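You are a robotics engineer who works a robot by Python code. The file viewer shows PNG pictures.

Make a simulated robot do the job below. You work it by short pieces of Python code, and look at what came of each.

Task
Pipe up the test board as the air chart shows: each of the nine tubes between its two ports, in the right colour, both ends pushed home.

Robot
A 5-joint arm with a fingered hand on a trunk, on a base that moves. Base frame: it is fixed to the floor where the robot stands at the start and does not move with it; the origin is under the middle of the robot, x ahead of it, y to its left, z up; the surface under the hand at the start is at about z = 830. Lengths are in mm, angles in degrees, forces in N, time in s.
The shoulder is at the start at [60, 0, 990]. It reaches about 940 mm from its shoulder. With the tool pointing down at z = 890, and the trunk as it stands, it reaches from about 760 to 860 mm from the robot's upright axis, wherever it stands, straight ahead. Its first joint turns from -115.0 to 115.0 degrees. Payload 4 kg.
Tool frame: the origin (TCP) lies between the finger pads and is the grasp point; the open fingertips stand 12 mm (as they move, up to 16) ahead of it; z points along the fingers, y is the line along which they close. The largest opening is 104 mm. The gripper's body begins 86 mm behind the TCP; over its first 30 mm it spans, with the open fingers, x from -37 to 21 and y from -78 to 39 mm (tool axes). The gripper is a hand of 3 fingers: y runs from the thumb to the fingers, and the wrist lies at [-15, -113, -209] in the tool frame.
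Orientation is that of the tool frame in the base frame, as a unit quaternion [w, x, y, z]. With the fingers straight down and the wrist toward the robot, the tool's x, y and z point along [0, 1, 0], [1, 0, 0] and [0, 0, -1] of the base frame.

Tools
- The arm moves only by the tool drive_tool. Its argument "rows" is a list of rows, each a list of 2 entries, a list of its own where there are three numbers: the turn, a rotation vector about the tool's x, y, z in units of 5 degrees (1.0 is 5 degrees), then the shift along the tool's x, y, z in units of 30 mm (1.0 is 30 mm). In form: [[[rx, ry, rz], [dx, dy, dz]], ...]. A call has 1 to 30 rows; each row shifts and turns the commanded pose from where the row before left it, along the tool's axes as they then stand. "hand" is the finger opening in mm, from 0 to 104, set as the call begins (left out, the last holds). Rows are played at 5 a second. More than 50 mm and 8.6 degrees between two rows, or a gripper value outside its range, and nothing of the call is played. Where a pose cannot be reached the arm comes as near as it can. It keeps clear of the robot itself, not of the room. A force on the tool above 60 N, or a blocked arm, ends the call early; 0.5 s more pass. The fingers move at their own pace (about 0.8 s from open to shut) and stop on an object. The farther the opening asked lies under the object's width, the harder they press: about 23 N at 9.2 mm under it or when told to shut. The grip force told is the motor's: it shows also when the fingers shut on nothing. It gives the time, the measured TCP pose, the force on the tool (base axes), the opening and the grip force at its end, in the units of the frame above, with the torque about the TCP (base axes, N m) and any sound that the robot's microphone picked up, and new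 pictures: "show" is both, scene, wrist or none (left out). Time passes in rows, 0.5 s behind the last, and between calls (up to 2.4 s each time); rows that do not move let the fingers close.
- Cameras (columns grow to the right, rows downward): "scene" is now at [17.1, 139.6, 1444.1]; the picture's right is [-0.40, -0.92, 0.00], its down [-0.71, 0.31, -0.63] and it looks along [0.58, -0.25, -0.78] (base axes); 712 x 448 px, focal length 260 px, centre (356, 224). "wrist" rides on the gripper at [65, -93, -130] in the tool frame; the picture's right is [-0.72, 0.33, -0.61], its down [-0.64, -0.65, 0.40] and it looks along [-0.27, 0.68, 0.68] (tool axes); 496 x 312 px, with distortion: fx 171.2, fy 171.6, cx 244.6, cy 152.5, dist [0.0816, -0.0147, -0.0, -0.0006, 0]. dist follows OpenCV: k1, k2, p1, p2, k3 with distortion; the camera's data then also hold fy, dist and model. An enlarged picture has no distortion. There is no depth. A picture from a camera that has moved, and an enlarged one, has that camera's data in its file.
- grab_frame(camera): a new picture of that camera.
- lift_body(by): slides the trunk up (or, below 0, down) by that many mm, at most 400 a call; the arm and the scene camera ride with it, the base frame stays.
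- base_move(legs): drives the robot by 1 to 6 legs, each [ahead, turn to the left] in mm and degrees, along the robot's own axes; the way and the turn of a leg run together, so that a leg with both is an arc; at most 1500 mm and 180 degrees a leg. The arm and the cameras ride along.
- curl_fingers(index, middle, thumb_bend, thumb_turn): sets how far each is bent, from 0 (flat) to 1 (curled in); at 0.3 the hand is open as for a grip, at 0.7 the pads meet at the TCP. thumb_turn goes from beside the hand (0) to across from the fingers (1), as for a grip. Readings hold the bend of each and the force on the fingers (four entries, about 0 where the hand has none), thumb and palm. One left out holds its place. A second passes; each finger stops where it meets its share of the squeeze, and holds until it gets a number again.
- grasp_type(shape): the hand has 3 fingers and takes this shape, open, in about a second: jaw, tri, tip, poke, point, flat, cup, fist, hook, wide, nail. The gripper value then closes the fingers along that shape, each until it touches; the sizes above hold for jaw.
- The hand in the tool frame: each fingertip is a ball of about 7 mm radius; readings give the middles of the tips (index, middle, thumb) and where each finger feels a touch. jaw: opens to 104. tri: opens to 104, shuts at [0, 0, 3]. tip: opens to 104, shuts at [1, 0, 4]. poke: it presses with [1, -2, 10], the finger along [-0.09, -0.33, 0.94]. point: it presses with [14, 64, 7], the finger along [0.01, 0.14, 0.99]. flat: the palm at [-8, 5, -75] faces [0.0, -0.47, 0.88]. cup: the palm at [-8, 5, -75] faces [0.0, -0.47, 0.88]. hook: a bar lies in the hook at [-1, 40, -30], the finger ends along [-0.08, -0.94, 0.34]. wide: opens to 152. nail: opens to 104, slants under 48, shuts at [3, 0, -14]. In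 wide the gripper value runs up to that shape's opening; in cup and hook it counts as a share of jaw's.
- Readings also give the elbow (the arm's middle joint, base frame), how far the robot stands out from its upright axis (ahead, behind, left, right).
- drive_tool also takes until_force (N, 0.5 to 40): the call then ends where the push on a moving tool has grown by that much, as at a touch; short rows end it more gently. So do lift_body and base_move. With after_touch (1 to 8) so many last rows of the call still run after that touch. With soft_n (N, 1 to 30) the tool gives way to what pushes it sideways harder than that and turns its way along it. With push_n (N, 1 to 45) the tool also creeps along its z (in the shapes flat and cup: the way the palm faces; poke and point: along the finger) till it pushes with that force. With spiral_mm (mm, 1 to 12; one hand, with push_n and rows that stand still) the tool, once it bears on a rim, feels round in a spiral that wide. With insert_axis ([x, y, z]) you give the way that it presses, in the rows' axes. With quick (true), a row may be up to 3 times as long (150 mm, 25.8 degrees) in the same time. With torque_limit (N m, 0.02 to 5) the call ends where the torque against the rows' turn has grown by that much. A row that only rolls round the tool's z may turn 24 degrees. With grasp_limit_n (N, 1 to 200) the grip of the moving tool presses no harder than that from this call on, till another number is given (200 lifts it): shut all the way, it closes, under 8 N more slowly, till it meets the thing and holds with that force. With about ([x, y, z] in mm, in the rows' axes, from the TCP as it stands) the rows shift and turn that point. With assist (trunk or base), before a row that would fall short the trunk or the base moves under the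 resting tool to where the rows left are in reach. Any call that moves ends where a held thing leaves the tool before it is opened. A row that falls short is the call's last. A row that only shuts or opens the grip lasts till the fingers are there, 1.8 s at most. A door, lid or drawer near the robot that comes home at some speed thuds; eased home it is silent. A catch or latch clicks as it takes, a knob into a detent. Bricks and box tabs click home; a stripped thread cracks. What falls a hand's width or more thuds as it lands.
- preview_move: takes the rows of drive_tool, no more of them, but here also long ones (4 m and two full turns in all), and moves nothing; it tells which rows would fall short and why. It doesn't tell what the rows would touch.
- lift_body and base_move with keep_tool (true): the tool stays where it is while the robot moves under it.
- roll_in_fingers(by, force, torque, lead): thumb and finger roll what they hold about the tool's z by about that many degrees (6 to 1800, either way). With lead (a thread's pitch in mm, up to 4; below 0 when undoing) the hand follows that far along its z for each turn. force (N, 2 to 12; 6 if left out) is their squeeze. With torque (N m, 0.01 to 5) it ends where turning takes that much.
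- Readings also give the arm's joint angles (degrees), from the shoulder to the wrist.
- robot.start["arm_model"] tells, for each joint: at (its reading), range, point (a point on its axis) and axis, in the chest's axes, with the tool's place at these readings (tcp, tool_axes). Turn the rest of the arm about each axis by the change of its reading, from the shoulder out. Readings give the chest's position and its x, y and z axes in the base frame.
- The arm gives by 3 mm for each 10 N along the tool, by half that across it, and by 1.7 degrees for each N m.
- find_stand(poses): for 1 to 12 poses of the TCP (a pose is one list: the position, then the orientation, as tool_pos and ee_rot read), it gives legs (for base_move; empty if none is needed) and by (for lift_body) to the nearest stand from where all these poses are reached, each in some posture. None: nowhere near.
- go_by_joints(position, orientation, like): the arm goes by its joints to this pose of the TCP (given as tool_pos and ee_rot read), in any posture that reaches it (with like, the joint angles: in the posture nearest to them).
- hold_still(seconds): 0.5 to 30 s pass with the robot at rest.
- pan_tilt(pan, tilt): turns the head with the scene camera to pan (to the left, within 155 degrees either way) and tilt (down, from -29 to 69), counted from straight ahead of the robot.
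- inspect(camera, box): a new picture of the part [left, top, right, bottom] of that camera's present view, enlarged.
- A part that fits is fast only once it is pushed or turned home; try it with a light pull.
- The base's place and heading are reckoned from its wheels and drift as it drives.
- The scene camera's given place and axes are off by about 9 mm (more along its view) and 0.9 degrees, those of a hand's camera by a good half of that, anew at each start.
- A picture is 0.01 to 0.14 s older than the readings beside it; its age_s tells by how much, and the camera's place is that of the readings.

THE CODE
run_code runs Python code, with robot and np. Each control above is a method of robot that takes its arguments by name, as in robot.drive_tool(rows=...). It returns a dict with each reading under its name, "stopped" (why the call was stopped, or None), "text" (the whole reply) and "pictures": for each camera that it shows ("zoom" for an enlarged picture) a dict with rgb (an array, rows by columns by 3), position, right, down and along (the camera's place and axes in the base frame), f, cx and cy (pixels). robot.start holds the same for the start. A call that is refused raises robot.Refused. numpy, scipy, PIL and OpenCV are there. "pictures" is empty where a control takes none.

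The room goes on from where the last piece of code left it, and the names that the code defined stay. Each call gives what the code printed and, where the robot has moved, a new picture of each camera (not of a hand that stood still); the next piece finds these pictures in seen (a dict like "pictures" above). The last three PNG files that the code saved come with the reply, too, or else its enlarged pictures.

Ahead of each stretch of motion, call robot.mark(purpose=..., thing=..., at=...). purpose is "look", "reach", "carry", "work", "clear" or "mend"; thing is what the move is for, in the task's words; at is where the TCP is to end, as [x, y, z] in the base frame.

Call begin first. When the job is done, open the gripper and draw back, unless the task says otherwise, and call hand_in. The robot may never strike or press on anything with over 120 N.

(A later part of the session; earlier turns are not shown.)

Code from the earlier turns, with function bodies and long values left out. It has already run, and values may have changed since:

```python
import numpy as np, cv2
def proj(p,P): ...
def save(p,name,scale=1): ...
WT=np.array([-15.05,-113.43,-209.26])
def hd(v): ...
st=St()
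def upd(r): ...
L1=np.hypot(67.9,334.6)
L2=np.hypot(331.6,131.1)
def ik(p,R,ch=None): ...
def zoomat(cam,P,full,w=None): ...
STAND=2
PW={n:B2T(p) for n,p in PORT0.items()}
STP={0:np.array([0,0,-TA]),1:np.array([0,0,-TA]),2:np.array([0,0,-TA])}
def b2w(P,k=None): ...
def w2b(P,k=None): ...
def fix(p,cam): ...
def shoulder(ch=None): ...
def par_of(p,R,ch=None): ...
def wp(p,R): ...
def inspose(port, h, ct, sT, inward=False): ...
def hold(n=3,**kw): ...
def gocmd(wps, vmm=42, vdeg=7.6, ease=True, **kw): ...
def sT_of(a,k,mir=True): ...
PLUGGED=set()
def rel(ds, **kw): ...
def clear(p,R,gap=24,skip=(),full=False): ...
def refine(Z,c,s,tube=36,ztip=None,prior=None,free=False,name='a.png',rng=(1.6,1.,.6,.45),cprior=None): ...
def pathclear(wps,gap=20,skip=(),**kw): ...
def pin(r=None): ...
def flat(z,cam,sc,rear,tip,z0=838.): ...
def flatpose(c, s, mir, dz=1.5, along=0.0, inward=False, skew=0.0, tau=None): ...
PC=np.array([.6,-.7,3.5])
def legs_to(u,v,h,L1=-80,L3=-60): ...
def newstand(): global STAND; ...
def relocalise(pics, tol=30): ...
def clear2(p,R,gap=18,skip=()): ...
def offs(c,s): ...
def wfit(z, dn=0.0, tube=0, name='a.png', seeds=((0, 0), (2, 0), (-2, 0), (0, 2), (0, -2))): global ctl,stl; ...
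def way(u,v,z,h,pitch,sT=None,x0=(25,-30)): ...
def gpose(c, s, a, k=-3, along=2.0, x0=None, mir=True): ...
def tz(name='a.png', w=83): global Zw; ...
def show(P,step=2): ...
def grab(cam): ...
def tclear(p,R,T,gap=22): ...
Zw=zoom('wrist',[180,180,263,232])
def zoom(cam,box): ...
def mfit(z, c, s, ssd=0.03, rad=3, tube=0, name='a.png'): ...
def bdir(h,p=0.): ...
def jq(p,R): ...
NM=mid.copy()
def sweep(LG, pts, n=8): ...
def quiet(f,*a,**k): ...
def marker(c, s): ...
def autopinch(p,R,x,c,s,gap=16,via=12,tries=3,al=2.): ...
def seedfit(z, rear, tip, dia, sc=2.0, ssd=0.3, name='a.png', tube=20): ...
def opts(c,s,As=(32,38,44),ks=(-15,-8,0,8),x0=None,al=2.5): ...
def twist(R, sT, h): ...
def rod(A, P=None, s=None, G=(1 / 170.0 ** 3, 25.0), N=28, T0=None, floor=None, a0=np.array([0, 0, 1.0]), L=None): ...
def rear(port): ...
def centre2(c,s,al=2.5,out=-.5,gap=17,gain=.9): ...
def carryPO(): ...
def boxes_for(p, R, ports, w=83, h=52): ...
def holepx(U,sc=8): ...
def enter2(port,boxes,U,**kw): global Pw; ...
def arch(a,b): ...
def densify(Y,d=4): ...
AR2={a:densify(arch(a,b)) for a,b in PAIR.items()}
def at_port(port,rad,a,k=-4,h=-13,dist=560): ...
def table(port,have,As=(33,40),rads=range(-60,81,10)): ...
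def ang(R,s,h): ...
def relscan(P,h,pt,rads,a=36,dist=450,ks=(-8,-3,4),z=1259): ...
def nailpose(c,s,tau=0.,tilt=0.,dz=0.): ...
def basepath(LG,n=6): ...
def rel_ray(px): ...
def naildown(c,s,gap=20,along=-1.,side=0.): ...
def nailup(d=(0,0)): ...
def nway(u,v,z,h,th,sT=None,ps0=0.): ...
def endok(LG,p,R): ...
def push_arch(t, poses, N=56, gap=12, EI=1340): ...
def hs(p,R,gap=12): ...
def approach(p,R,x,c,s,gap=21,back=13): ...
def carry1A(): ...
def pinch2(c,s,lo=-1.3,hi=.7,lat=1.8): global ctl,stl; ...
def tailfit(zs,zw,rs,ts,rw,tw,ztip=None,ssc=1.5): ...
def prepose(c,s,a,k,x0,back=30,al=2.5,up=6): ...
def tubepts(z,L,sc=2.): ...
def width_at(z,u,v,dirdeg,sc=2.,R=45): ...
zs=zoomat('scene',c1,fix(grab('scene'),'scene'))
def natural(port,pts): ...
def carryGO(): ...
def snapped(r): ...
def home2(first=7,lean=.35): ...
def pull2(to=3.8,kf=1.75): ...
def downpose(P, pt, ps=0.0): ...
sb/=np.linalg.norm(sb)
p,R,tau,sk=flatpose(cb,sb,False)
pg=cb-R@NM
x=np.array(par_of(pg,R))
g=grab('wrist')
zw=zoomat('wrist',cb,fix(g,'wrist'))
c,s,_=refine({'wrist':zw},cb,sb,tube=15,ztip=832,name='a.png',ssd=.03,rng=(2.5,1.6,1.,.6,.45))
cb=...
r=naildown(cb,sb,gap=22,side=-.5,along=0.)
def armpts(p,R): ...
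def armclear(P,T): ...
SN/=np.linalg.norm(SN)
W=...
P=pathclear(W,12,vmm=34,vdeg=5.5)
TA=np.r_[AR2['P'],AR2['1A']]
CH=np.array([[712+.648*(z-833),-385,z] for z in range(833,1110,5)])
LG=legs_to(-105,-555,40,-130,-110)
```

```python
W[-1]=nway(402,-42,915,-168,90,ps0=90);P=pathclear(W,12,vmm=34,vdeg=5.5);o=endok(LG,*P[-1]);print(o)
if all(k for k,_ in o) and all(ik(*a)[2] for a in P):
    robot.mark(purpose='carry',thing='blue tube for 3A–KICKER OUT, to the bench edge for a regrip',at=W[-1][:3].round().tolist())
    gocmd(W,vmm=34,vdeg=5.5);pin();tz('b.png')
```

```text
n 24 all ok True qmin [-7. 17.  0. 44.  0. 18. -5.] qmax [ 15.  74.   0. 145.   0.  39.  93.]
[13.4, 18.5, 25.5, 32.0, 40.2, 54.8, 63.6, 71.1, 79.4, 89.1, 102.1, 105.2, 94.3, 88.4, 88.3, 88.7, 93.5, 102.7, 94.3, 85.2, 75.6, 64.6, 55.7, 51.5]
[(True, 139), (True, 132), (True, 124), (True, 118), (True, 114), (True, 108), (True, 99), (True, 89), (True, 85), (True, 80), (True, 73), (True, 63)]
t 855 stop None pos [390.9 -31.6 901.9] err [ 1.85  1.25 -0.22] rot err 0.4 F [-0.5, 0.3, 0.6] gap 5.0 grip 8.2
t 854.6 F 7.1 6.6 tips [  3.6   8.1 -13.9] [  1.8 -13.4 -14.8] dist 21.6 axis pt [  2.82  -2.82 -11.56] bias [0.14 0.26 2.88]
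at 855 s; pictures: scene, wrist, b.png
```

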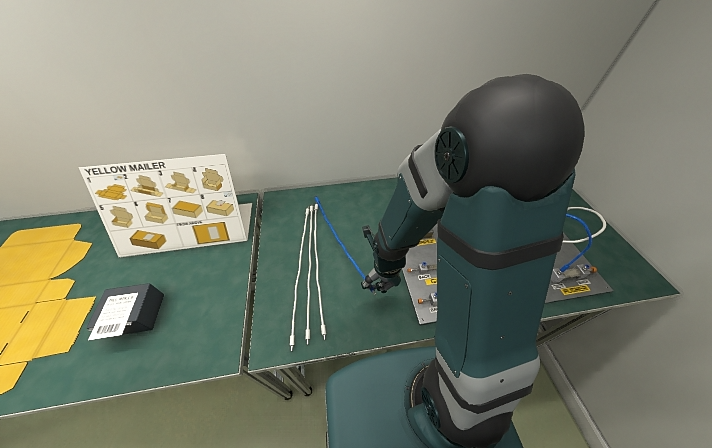

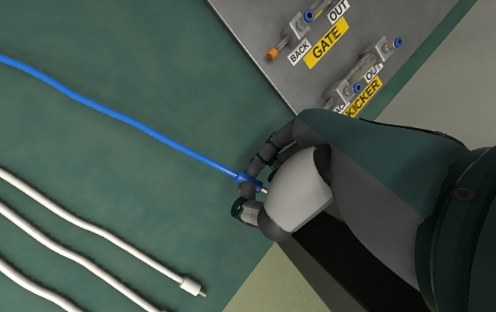

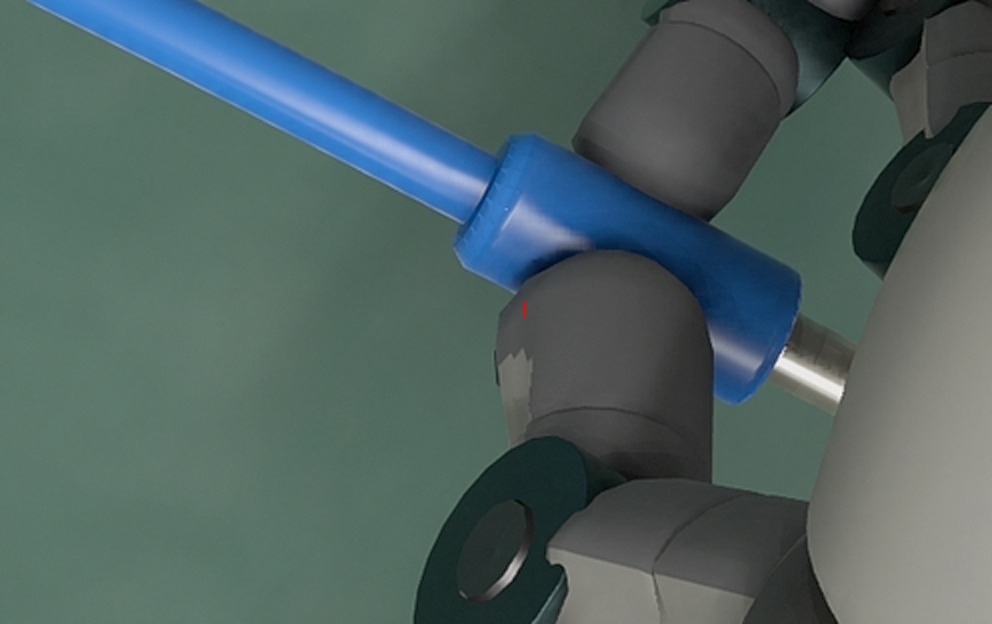

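```python
r=upd(robot.base_move(legs=LG,keep_tool=True));print(r['stopped'],st.base,r['clock'],st.p,st.q);newstand();pin()
gs=grab('scene');q=fix(gs,'scene');U={n:proj(q,w2b(PW[n])) for n in PW if n not in PLUGGED};print({n:np.round(u) for n,u in U.items()})
def reloc():
    q=fix(grab('scene'),'scene');Z=[zoomat('scene',w2b(np.array(P,float)),q) for P in ((490,-470,900),(376,-711,891),(415,-260,885))];relocalise([(z,'scene') for z in Z]);return Z
Z=reloc();print(b2w(shoulder()),b2w(st.p));save(Z[0],'a.png',1.5)
```

```text
None [-136.5 -521.5   37.5] 880.3 [398.2 -21.5 903. ] [ -5.2  59.8   0.   61.1   0.   59.2 132. ]
t 880.3 F 6.8 6.5 tips [  3.6   8.1 -13.9] [  2.6 -13.2 -16. ] dist 21.4 axis pt [  4.31  -1.59 -11.57] bias [ 1.21 -0.28  3.26]
{'3A': array([489., 230.]), '1B': array([461., 236.]), '2B': array([472., 240.]), '3B': array([483., 245.]), 'GB': array([406., 212.]), 'KO': array([416., 241.]), 'KB': array([393., 230.]), 'PB': array([550., 299.])}
[('3B', np.float64(0.0)), ('2B', np.float64(0.1)), ('1B', np.float64(0.1)), ('3A', np.float64(0.1)), ('PB', np.float64(0.2)), ('1B', np.float64(0.2))] [  2.96 -29.94   2.49] base at [-110.78 -556.87    0.  ] hd 40.0
[ -58.89 -520.76 1149.71] [401.72 -34.13 903.  ]
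at 880 s; pictures: scene, wrist, a.png
```

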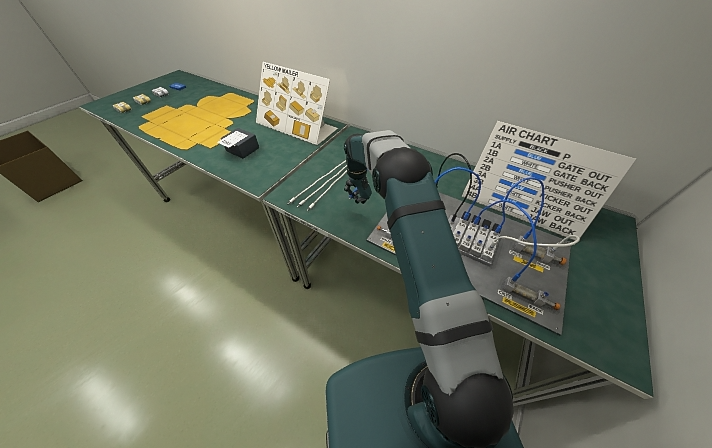

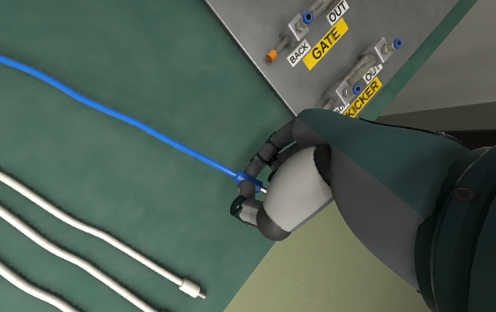

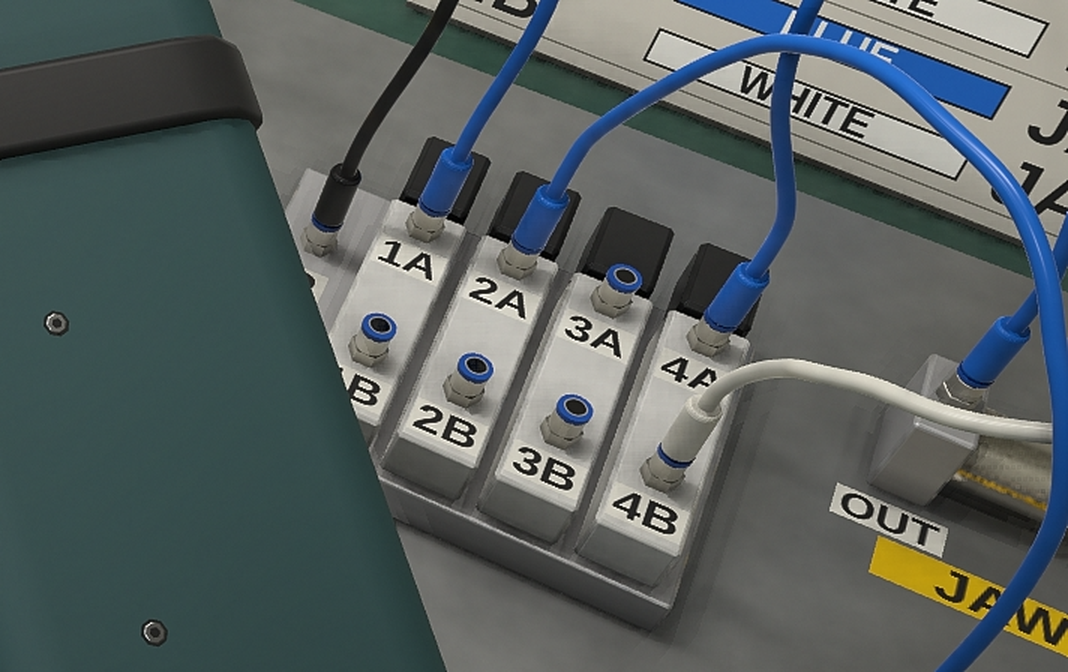

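```python
W=[nway(285,-55,895,-168,86,ps0=135),nway(188,-68,860,-168,80,ps0=140),nway(167,-72,808,-168,72,ps0=145)];print([w[3:].round() for w in W]);st.cmd=None;P=pathclear(W,12,vmm=30,vdeg=5);print([round(np.degrees(np.arcsin((R@SN)[2]))) for p,R in P])
robot.mark(purpose='carry',thing='blue tube for 3A–KICKER OUT, to the bench edge for a regrip',at=W[-1][:3].round().tolist())
if min(clear(a,b,12)[0] for a,b in P)>15: gocmd(W,vmm=30,vdeg=5);pin();tz('b.png')
c0=w2b(np.array([177,-70,778.]));s0=bdir(-167,-35);p,R,x,pp=prepose(c0,s0,37,-4,(82,0),back=28,up=4);print(x,clear2(p,R,20))
W=[np.r_[st.p-st.R[:,2]*20+[0,0,22],par_of(st.p,st.R)],np.r_[pp+[0,0,22],x[0],70],np.r_[pp,x]];P=pathclear(W,32,vmm=22,vdeg=8)
T=np.array([b2w(c0-t*s0) for t in range(-26,110,4)]);print([tclear(a,b,T,32)[0] for a,b in P])
```

```text
[array([ 86., 140.]), array([ 80., 149.]), array([ 72., 151.])]
n 11 all ok True qmin [-24.  42.   0.  66.   0.  -4. 133.] qmax [ -6.  57.   0. 117.   0.  56. 151.]
[50.8, 46.9, 41.5, 35.3, 28.4, 27.3, 43.3, 63.2, 77.9, 84.5, 86.7]
[11, 10, 9, 9, 8, 7, 6, 5, 3, 1, 0]
t 883 stop None pos [161.3 -39.3 797.7] err [-0.15 -1.    0.26] rot err 0.1 F [0.2, 0.3, 0.9] gap 5.3 grip 7.5
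t 883.0 F 6.5 6.5 tips [  3.6   8.1 -13.9] [  2.5 -13.3 -15.6] dist 21.5 axis pt [  2.63  -2.23 -10.17] bias [-0.55 -0.37  4.05]
[92.18  0.29] (74.7, 30.0, [-3.0, 26.0, -82.0])
n 23 all ok True qmin [-23.  43.   0.  79.   0.  -4.   0.] qmax [-20.  61.   0. 122.   0.  42. 151.]
[86.7, 87.4, 82.1, 73.6, 65.4, 57.6, 50.5, 43.9, 38.0, 32.9, 28.7, 25.6, 23.8, 23.0, 23.1, 24.3, 24.0, 25.0, 27.5, 31.5, 37.0, 41.9, 44.5]
[4, 23, 26, 23, 21, 19, 15, 11, 8, 5, 1, -4, -3, 3, 8, 10, 13, 18, 22, 24, 25, 26, 27]
at 883 s; pictures: scene, wrist, b.png
```

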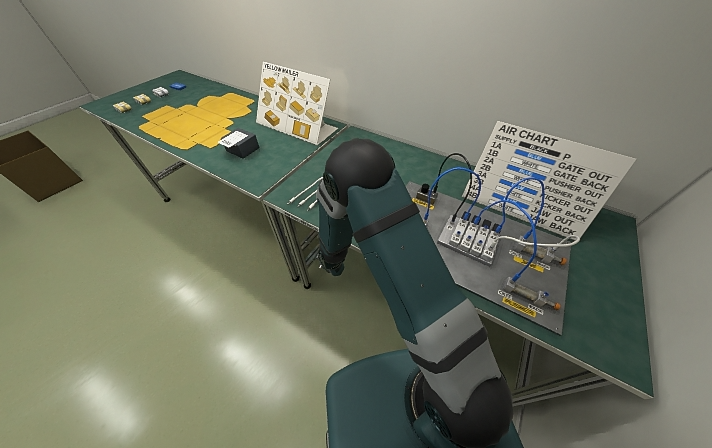

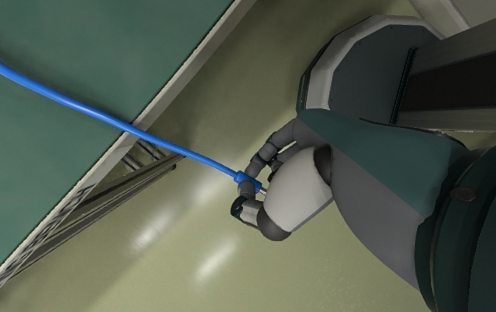

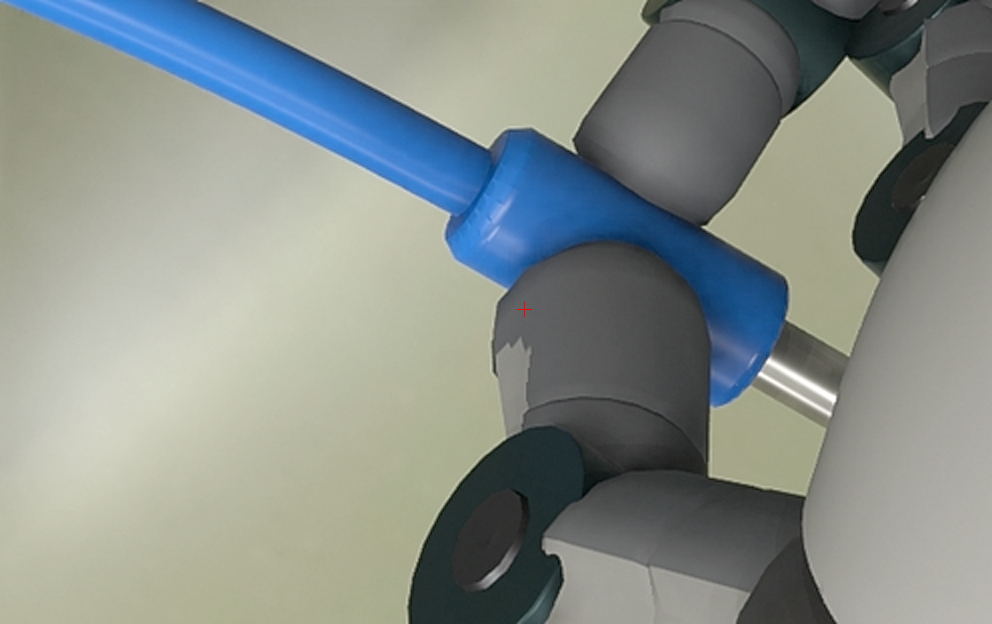

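```python
W=[np.r_[st.p-st.R[:,2]*20+[0,0,24],par_of(st.p,st.R)],np.r_[pp+[-14,0,36],86,70],np.r_[pp,x]];P=pathclear(W,32,vmm=22,vdeg=8);tc=[tclear(a,b,T,32)[0] for a,b in P];print(tc)
def hang_release(W,c0):
    global zw,zs
    hold(3,hand=32);gocmd(W,vmm=22,vdeg=8);cm=st.cmd;print(clear(st.p,st.R,104));upd(robot.grasp_type(shape='tip'));st.cmd=cm
    zw=zoomat('wrist',c0,fix(grab('wrist'),'wrist'));save(zw,'a.png',2)
robot.mark(purpose='reach',thing='blue tube for 3A–KICKER OUT, hanging plug',at=p.round().tolist())
if min(tc[1:])>5: hang_release(W,c0)
```

```text
n 23 all ok True qmin [-23.  42.   0.  79.   0.  -4.   0.] qmax [-21.  61.   0. 122.   0.  42. 151.]
[86.6, 87.1, 85.1, 78.7, 72.5, 66.5, 61.2, 56.5, 52.5, 49.3, 46.8, 45.1, 44.1, 43.5, 43.0, 42.8, 42.3, 40.0, 38.6, 38.6, 40.4, 42.9, 44.5]
[3, 22, 30, 29, 29, 26, 25, 23, 22, 20, 18, 16, 17, 18, 21, 25, 26, 27, 27, 26, 26, 27, 27]
t 885 None gap 33.3 grip 0.1 [0.1, 0.0, 0.0, 0.1, 0.0, 0.0] [[1.0, 23.4, -14.7], [-8.6, -4.5, -47.3], [1.5, -24.3, -15.2]] None [0.02, -0.26, -0.05]
t 890 stop None pos [167.4 -24.7 801. ] err [ 1.24 -1.06 -0.06] rot err 0.2 F [-1.1, -0.3, 0.5] gap 33.3 grip 0.0
(43.1, [-12.0, 33.0, -72.0])
at 891 s; pictures: scene, wrist, a.png
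```

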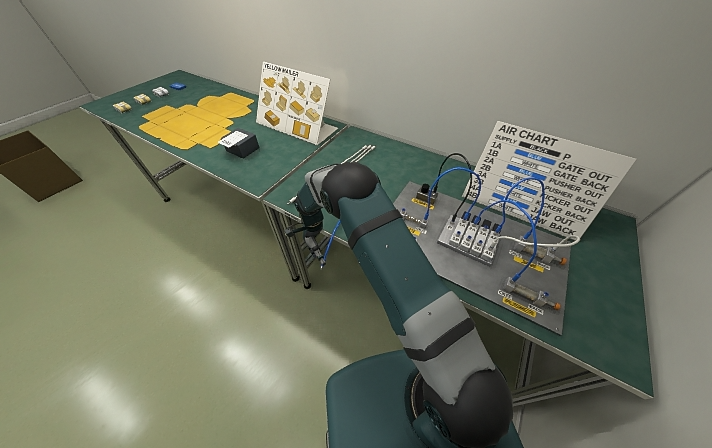

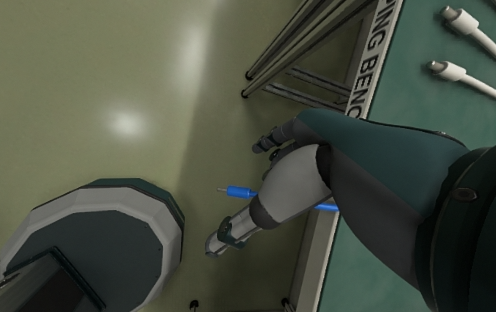

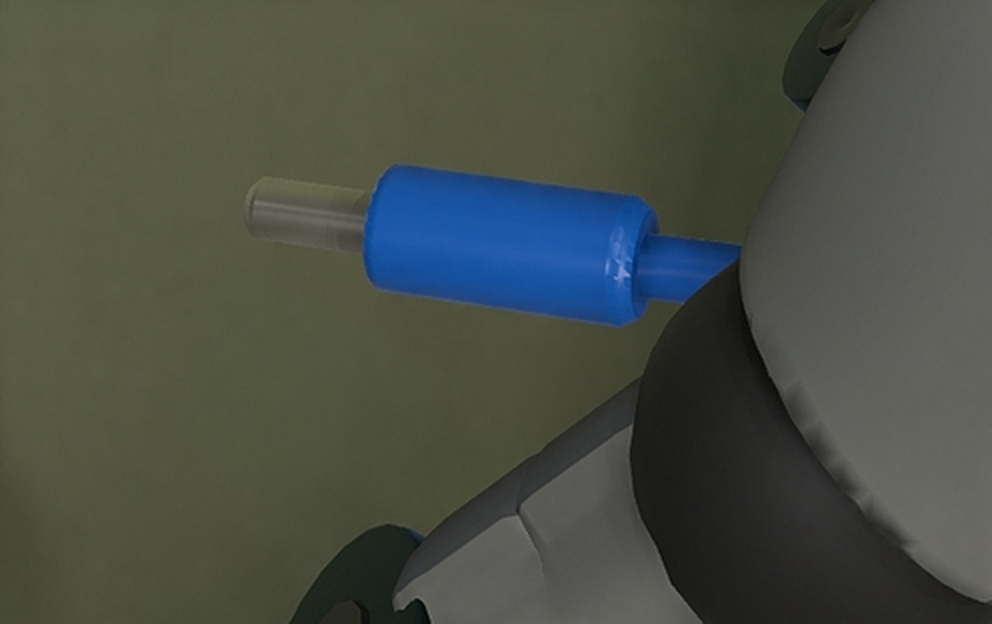

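```python
c1,s1=mfit(zw,c0,s0,ssd=.1,rad=4.5);print(b2w(c1),hd(s1)+STP[STAND][2],np.degrees(np.arcsin(s1[2])))
```

```text
cost 1 n [14] c [181.05 -58.62 759.77] hd -171 pitch -34 sd [0.91 0.76 2.17] [0.9 5.4] 
score 28
outward 50.3 along 13.1 toward index 8.9 skew -3 a,k [40. -3.]
[186.39 -80.64 759.77] -168.22285589844347 -33.66129479149479
at 891 s; pictures: a.png
```

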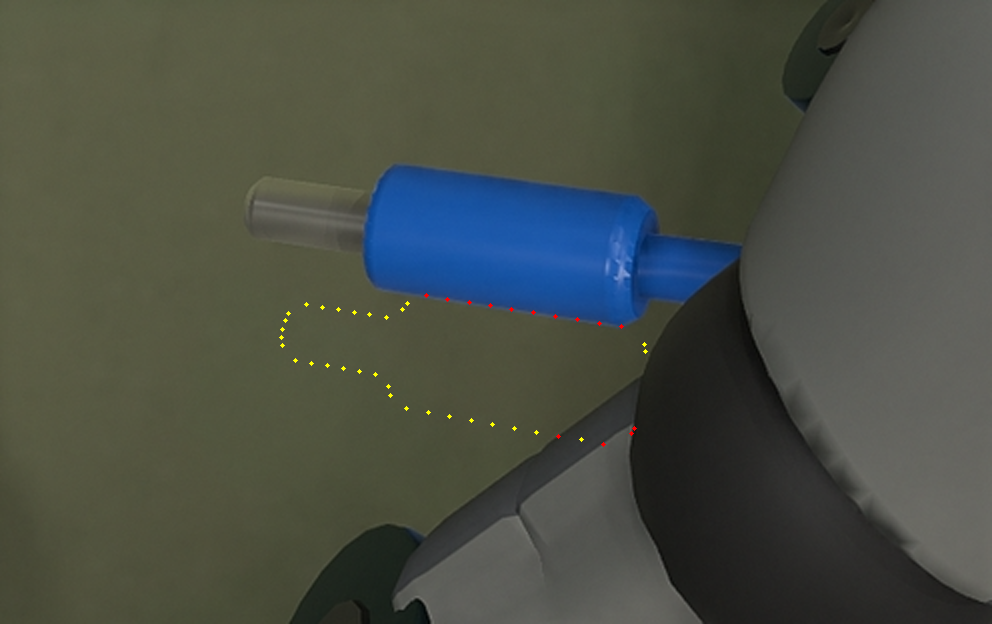

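```python
c1,s1=seedfit(zw,(637,264),(248,208),128,tube=8);opts(c1,s1,As=(35,38),ks=(-6,-3),x0=(90,0))
```

```text
cost 5 n [55] c [171.   -38.74 781.46] hd -171 pitch -34 sd [0.27 0.23 0.77] [0.2 1.7] 
score 92 board [175.49 -61.21 781.46] hd -168 pitch -34
outward 20.2 along 6.7 toward index 4.4 skew -3 a,k [40. -3.]
35 -6 [93.  6.] (True, [-21, 62, 80, 41, 6]) (73.0, 25.8, [-3.0, 26.0, -82.0])
35 -3 [97.  6.] (True, [-21, 65, 75, 48, 6]) (74.1, 23.7, [-4.0, 13.0, -90.0])
38 -6 [90.  2.] (True, [-21, 61, 83, 37, 2]) (74.0, 31.5, [-3.0, 26.0, -82.0])
38 -3 [94.  1.] (True, [-21, 63, 78, 43, 1]) (75.1, 30.1, [-3.0, 26.0, -82.0])
at 891 s; pictures: a.png
```

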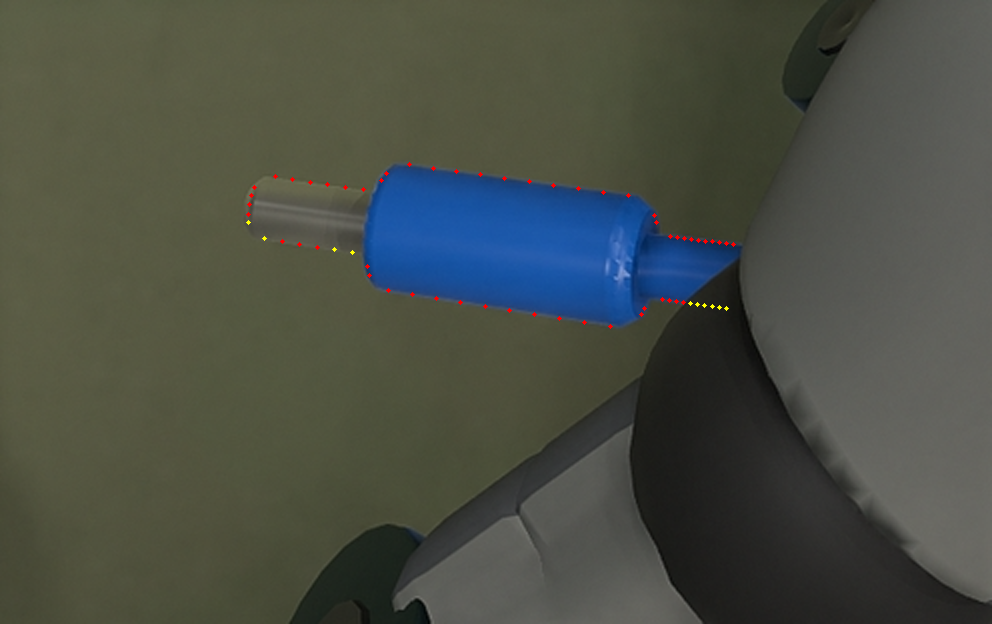

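```python
def grasp_at(c,s,a,k,x0,deep=1.2,al=2.,gap=22,minc=0.):
    (p,R,x),=gpose(c,s,a,k,al,x0=x0);n_=np.cross(R[:,1],s);n_/=np.linalg.norm(n_);n_*=np.sign(n_@R[:,2]);p=p+n_*deep;cl=clear2(p,R,gap);print(x,cl,jq(p,R))
    if min(cl[:2])<minc: print('NO ROOM');return c,s
    return approach(p,R,x,c,s,gap=gap,back=12)
c2,s2=grasp_at(c1,s1,35,-4,(92,4),minc=8)
stl=sT_of(35,-4);ctl=PC+2*stl
def carry3A():
    return [way(135,-100,860,-166,-32,x0=(92,0)),way(125,-205,925,-150,-36,x0=(90,-30)),way(255,-345,985,-122,-58,x0=(65,-60)),way(390,-465,985,-100,-80,x0=(42,-58)),way(470,-498,960,-90,-88,x0=(38,-50)),wp(*inspose('3A',14,ctl,stl))]
W=carry3A();print([w[3:].round() for w in W]);P=pathclear(W,12,vmm=32,vdeg=5);show(P,3)
for t in ('1A','2A','4B'): print(t,[tclear(a,b,AR2[t],12)[0] for a,b in P[-12:]])
print(armclear(P[-12:],np.r_[AR2['2A'],AR2['4B']]))
```

```text
[95.7   5.79] (73.7, 24.5, [-3.0, 26.0, -82.0]) (True, [-21, 64, 77, 45, 6])
t 894 stop None pos [174.9 -37.  781.7] err [ 0.16  0.08 -2.72] rot err 0.1 F [0.9, -0.2, -0.2] gap 23.7 grip 0.1
t 895 None gap 25.4 grip 0.0 [0.1, 0.1, 0.0, 0.1, 0.0, 0.0] [[1.4, 17.3, 2.7], [-8.6, -4.5, -47.3], [-0.5, -19.1, 3.0]] None [-0.14, 0.24, 0.07]
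cost 4 n [41] c [170.93 -39.12 779.26] hd -171 pitch -33 sd [0.21 0.26 0.72] [0.3 1.2] 
score 64
outward 0.0 along 1.9 toward index -0.1 skew -3 a,k [36. -5.]
mark -0.2
[array([99.,  7.]), array([ 92., -17.]), array([ 68., -63.]), array([ 42., -58.]), array([ 38., -49.]), array([ 38., -46.])]
n 30 all ok True qmin [-23.   5.   0.  79.   0. -28. -63.] qmax [ 37.  62.   0. 145.   0.  48.   7.]
[34.5, 55.2, 77.7, 96.8, 113.5, 125.0, 134.8, 144.0, 152.6, 157.0, 156.7, 154.4, 149.5, 143.8, 139.4, 137.0, 126.9, 119.4, 115.6, 115.4, 118.4, 117.4, 104.6, 89.5, 73.8, 50.0, 29.5, 27.9, 19.4, 17.2]
   [170. -65. 798.] True [-21.  62.  79.  46.   6.] tube dir 12 pitch -33  y-share 0.48 34.5
   [ 132. -111.  871.] True [-23.  47.  95.  47.   7.] tube dir 14 pitch -32  y-share 0.45 96.8
   [ 125. -177.  912.] True [-20.  33. 113.  39.  -9.] tube dir 25 pitch -34  y-share 0.53 134.8
   [ 132. -234.  941.] True [-17.  21. 127.  31. -26.] tube dir 36 pitch -39  y-share 0.59 157.0
   [ 172. -278.  967.] True [ -9.  11. 134.  26. -47.] tube dir 50 pitch -46  y-share 0.58 149.5
   [ 244. -335.  985.] True [  5.   5. 140.  16. -62.] tube dir 59 pitch -56  y-share 0.43 137.0
   [ 293. -383.  985.] True [ 15.   5. 143.   2. -62.] tube dir 57 pitch -66  y-share 0.27 115.6
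   [ 341. -429.  985.] True [ 24.   8. 145. -14. -60.] tube dir 64 pitch -75  y-share -0.05 117.4
   [ 411. -477.  982.] True [ 32.  16. 139. -25. -56.] tube dir 83 pitch -82  y-share -0.55 73.8
   [ 492. -500.  954.] True [ 36.  29. 125. -26. -47.] tube dir 90 pitch -89  y-share -0.77 27.9
   [ 527. -501.  946.] True [ 37.  34. 118. -24. -46.] tube dir -18 pitch -90  y-share 0.83 17.2
1A [163, 153, 144, 135, 129, 123, 96, 71, 44, 21, 9, 2]
2A [228, 209, 190, 172, 149, 120, 89, 63, 35, 5, -8, 1]
4B [207, 186, 165, 143, 119, 91, 62, 38, 20, 22, 24, 29]
[251, 239, 227, 214, 199, 179, 155, 130, 102, 74, 55, 46]
at 895 s; pictures: scene, wrist, b.png, a.png
```

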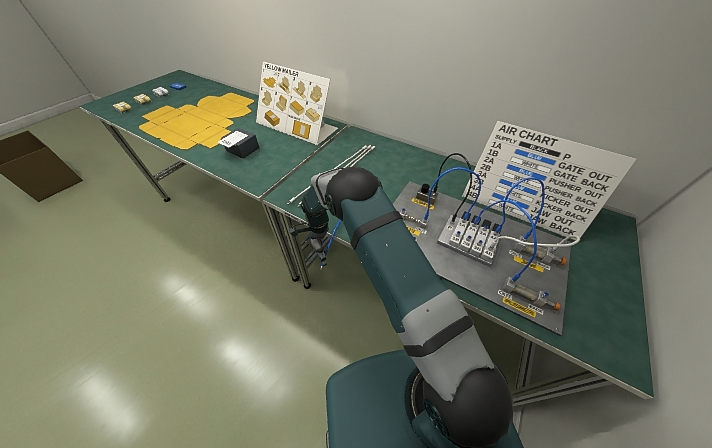

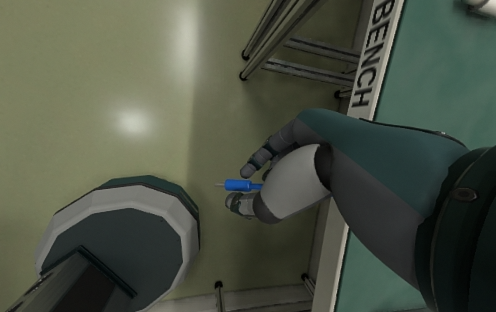

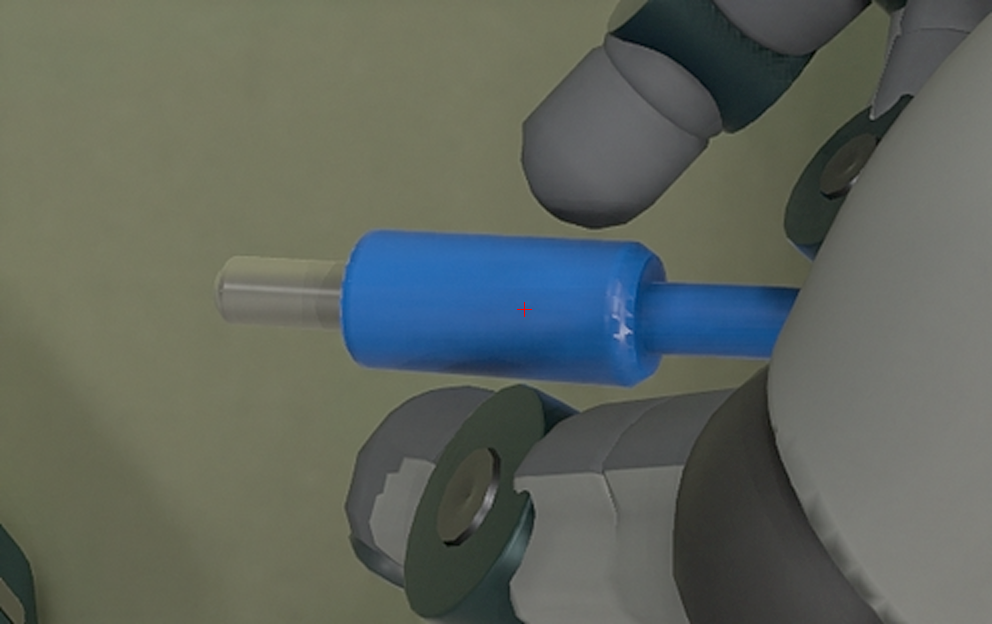

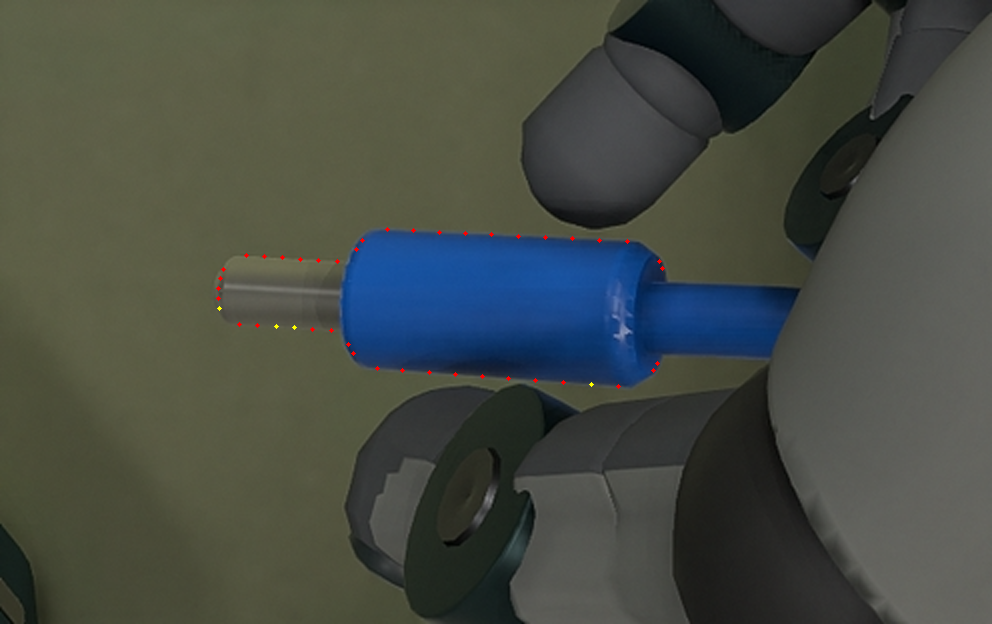

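```python
d,n_=quiet(offs,c2,s2);quiet(rel,[n_*1.1,[0,0,0]]);tz('b.png');c2,s2=mfit(Zw,c2,s2,ssd=.03,name=None);print(marker(c2,s2))
ok=pinch2(c2,s2,lo=-2.4,hi=.2,lat=2.2);ff=st.r['finger forces']
if min(ff[0],ff[4])>10:
    W=carry3A();robot.mark(purpose='carry',thing='blue tube to 3A',at=W[-1][:3].round().tolist())
    st.cmd=None;gocmd(W,vmm=32,vdeg=5);pin();tz('c.png');wfit(Zw,name=None)
```

```text
cost 3 n [40] c [171.12 -40.29 780.37] hd -171 pitch -32 sd [0.22 0.27 0.78] [0.3 1.3] 
score 60
outward 0.3 along 2.1 toward index -0.3 skew -5 a,k [36. -6.]
0.1568897199510727
not centred
at 895 s; pictures: scene, wrist, b.png
```

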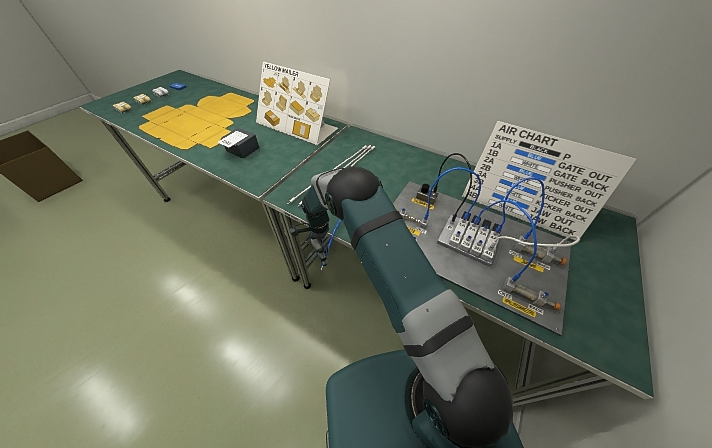

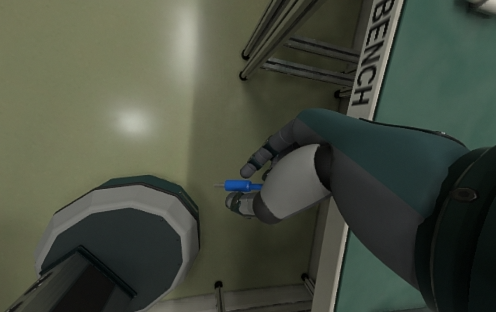

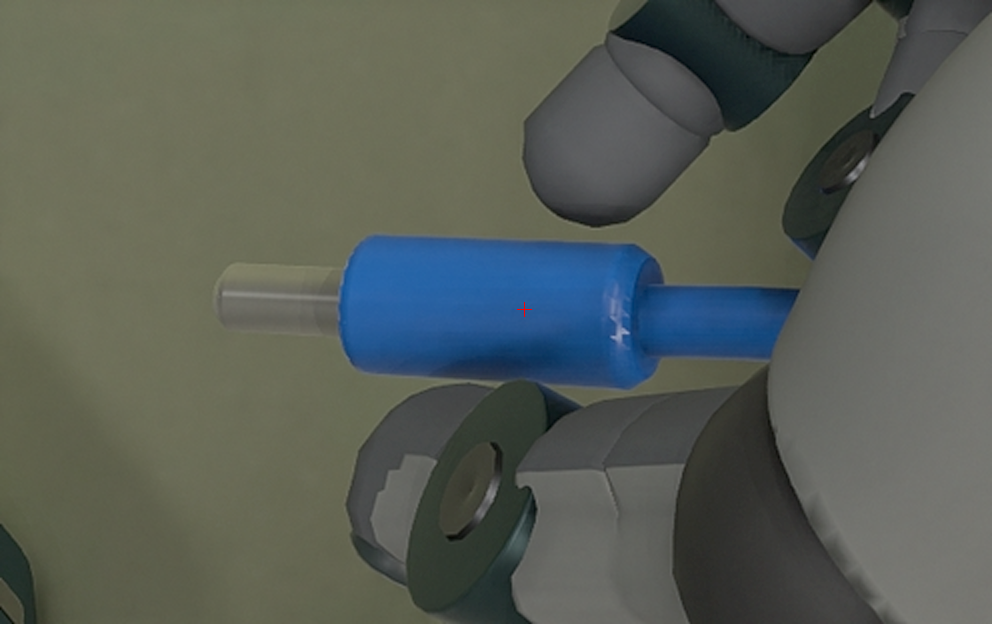

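```python
(p,R,x),=gpose(c2,s2,40.5,-5,2,x0=(90,0));d,n_=quiet(offs,c2,s2);p0,R0_,x0_=gpose(c2,s2,36,-6,2,x0=(94,5))[0];print(x,x0_)
st.cmd=None;gocmd([np.r_[p+n_*.3,x]],vmm=10,vdeg=3);hold(1);tz('b.png');c2,s2=mfit(Zw,c2,s2,ssd=.03);print(marker(c2,s2))
```

```text
[92.45 -0.67] [95.4   5.52]
t 896 stop None pos [175.  -39.  784.3] err [ 0.15 -0.82  0.75] rot err 0.3 F [0.5, 0.1, 0.1] gap 24.9 grip 0.1
t 896 None gap 24.9 grip 0.1 [0.0, 0.0, 0.0, 0.1, 0.0, 0.0] [[1.4, 17.3, 2.7], [-7.6, -4.2, -47.3], [-0.5, -19.1, 3.0]] None [0.08, -0.32, 0.52]
cost 5 n [40] c [170.68 -39.19 780.91] hd -171 pitch -33 sd [0.23 0.19 0.7 ] [0.2 1.2] 
score 67
outward -1.4 along 2.5 toward index 1.7 skew -3 a,k [40. -4.]
-2.4100039522826733
at 897 s; pictures: scene, wrist, b.png, a.png
```

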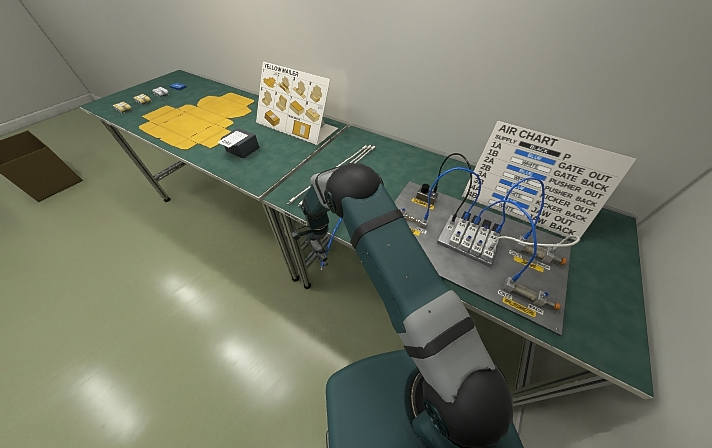

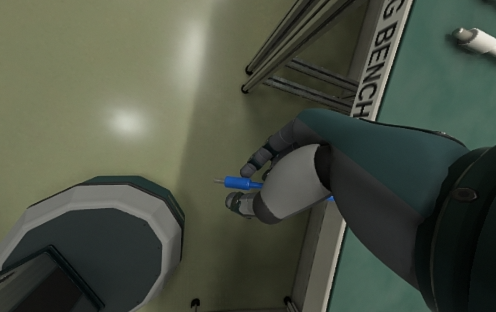

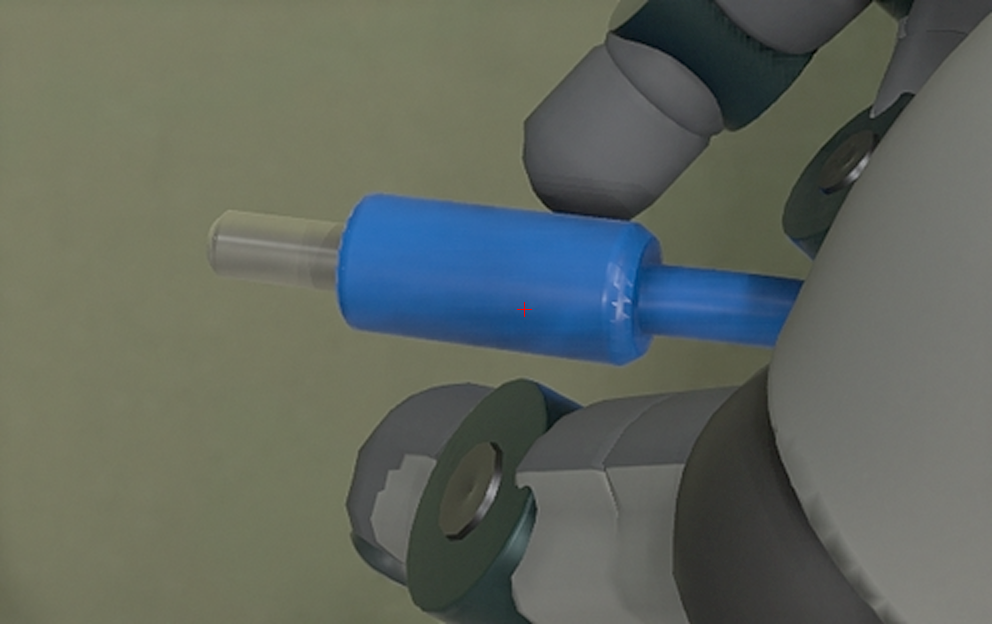

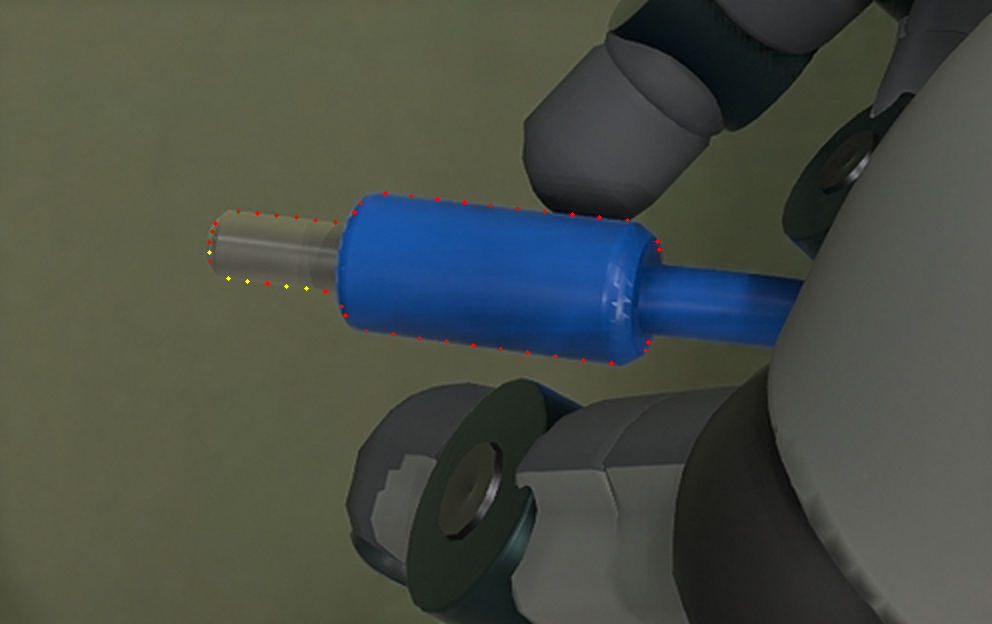

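```python
ok=pinch2(c2,s2,lo=-2.4,hi=.2,lat=2.4);ff=st.r['finger forces']
if min(ff[0],ff[4])>10:
    W=carry3A();robot.mark(purpose='carry',thing='blue tube to 3A',at=W[-1][:3].round().tolist())
    st.cmd=None;gocmd(W,vmm=32,vdeg=5);pin();tz('c.png');wfit(Zw,name=None)
```

```text
t 899 None gap 13.2 grip 11.7 [8.7, 0.0, 0.1, 0.0, 9.0, 0.0] [[1.7, 10.5, 3.4], [-7.8, -2.7, -55.0], [-0.4, -10.2, 2.1]] [[0.9, 7.0, 2.0], None, [1.1, -4.5, 2.5]] [-0.19, -0.08, -0.14]
t 898.8 F 8.7 9.0 tips [ 1.7 10.5  3.4] [ -0.4 -10.2   2.1] dist 20.8 axis pt [1.13 1.41 1.44] bias [ 0.25  0.31 -1.63]
cost 7 n [31] c [170.97 -38.54 780.91] hd -171 pitch -33 sd [0.2  0.14 0.6 ] [0.2 1.7] 
outward -1.7 along 2.1 toward index 1.8 skew 2 a,k [40. -4.]
at 899 s; pictures: scene, wrist, b.png
```

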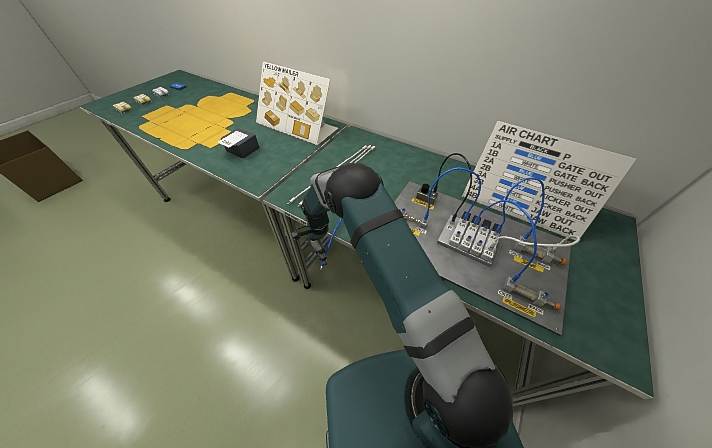

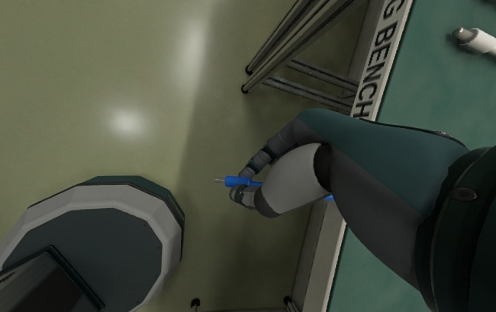

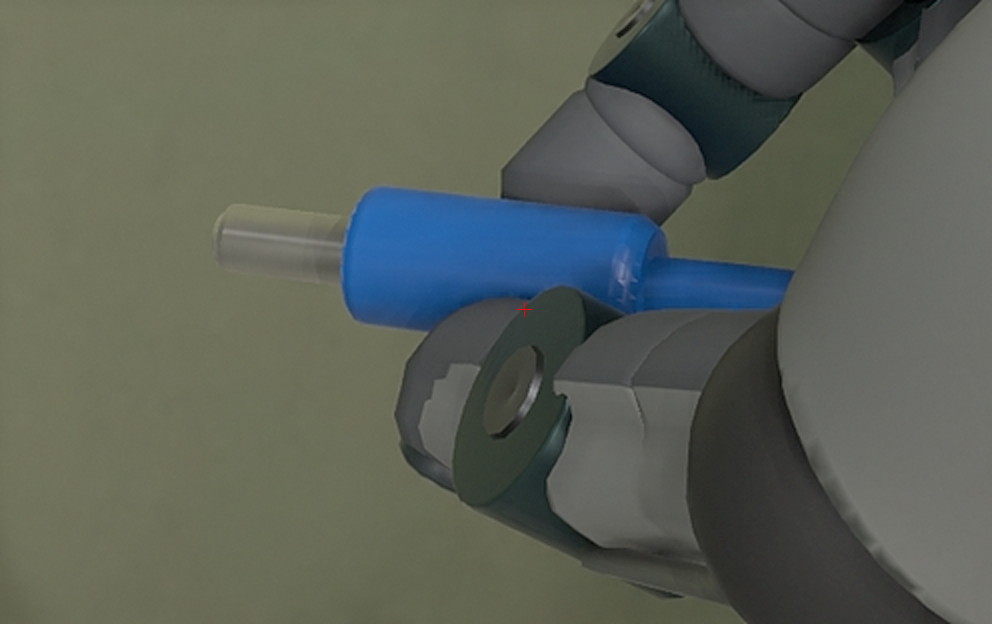

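```python
W=carry3A();robot.mark(purpose='carry',thing='blue tube to 3A',at=W[-1][:3].round().tolist())
st.cmd=None;gocmd(W,vmm=32,vdeg=5,hand=0,grasp_limit_n=14);pin();tz('c.png');wfit(Zw,name=None)
zs=zoom('scene',[355,140,473,214]);save(zs,'a.png',1.5)
```

```text
n 30 all ok False qmin [-23.   3.   0.  83.   0. -34. -67.] qmax [ 37.  59.   0. 148.   0.  40.  -0.]
Traceback (most recent call last):
  File "code509", line 2, in <module>
    st.cmd=None;gocmd(W,vmm=32,vdeg=5,hand=0,grasp_limit_n=14);pin();tz('c.png');wfit(Zw,name=None)
                ~~~~~^^^^^^^^^^^^^^^^^^^^^^^^^^^^^^^^^^^^^^^^^
  File "code33", line 7, in gocmd
    check(P);st.p,st.R=pm,Rm;raise RuntimeError('path out of reach')
                             ^^^^^^^^^^^^^^^^^^^^^^^^^^^^^^^^^^^^^^^
RuntimeError: path out of reach
at 899 s; pictures: none, as the robot has not moved
```

```python
def carry3A():
    return [way(135,-100,860,-166,-32,x0=(92,0)),way(128,-200,925,-150,-36,x0=(90,-30)),way(275,-335,980,-122,-58,x0=(65,-60)),way(405,-462,980,-100,-80,x0=(42,-58)),way(472,-498,958,-90,-88,x0=(38,-50)),wp(*inspose('3A',14,ctl,stl))]
W=carry3A();st.cmd=None;gocmd(W,vmm=32,vdeg=5,hand=0,grasp_limit_n=14);pin();tz('c.png');wfit(Zw,name=None)
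zs=zoom('scene',[355,140,473,214]);save(zs,'a.png',1.5)
```

```text
t 903 stop stopped in row 21: the held thing left the tool; the commanded pose is now the measured one pos [ 308.5 -372.8  977.6] err [-193.97  122.9    31.46] rot err 36.0 F [0.0, -0.3, 0.0] gap 6.6 grip 13.7
no pinch [[2.3, 6.5, 2.3], [0.2, -4.5, 0.8]] None [0.0, 0.1, 0.0, 0.0, 0.0, 0.0]
cost 3 n [8] c [ 308.   -373.06  974.16] hd -132 pitch -58 sd [0.6  0.13 0.54] [1.  2.2] 
outward -0.6 along 0.8 toward index 1.0 skew 0 a,k [ 47. -13.]
at 906 s; pictures: scene, wrist, c.png, a.png
```

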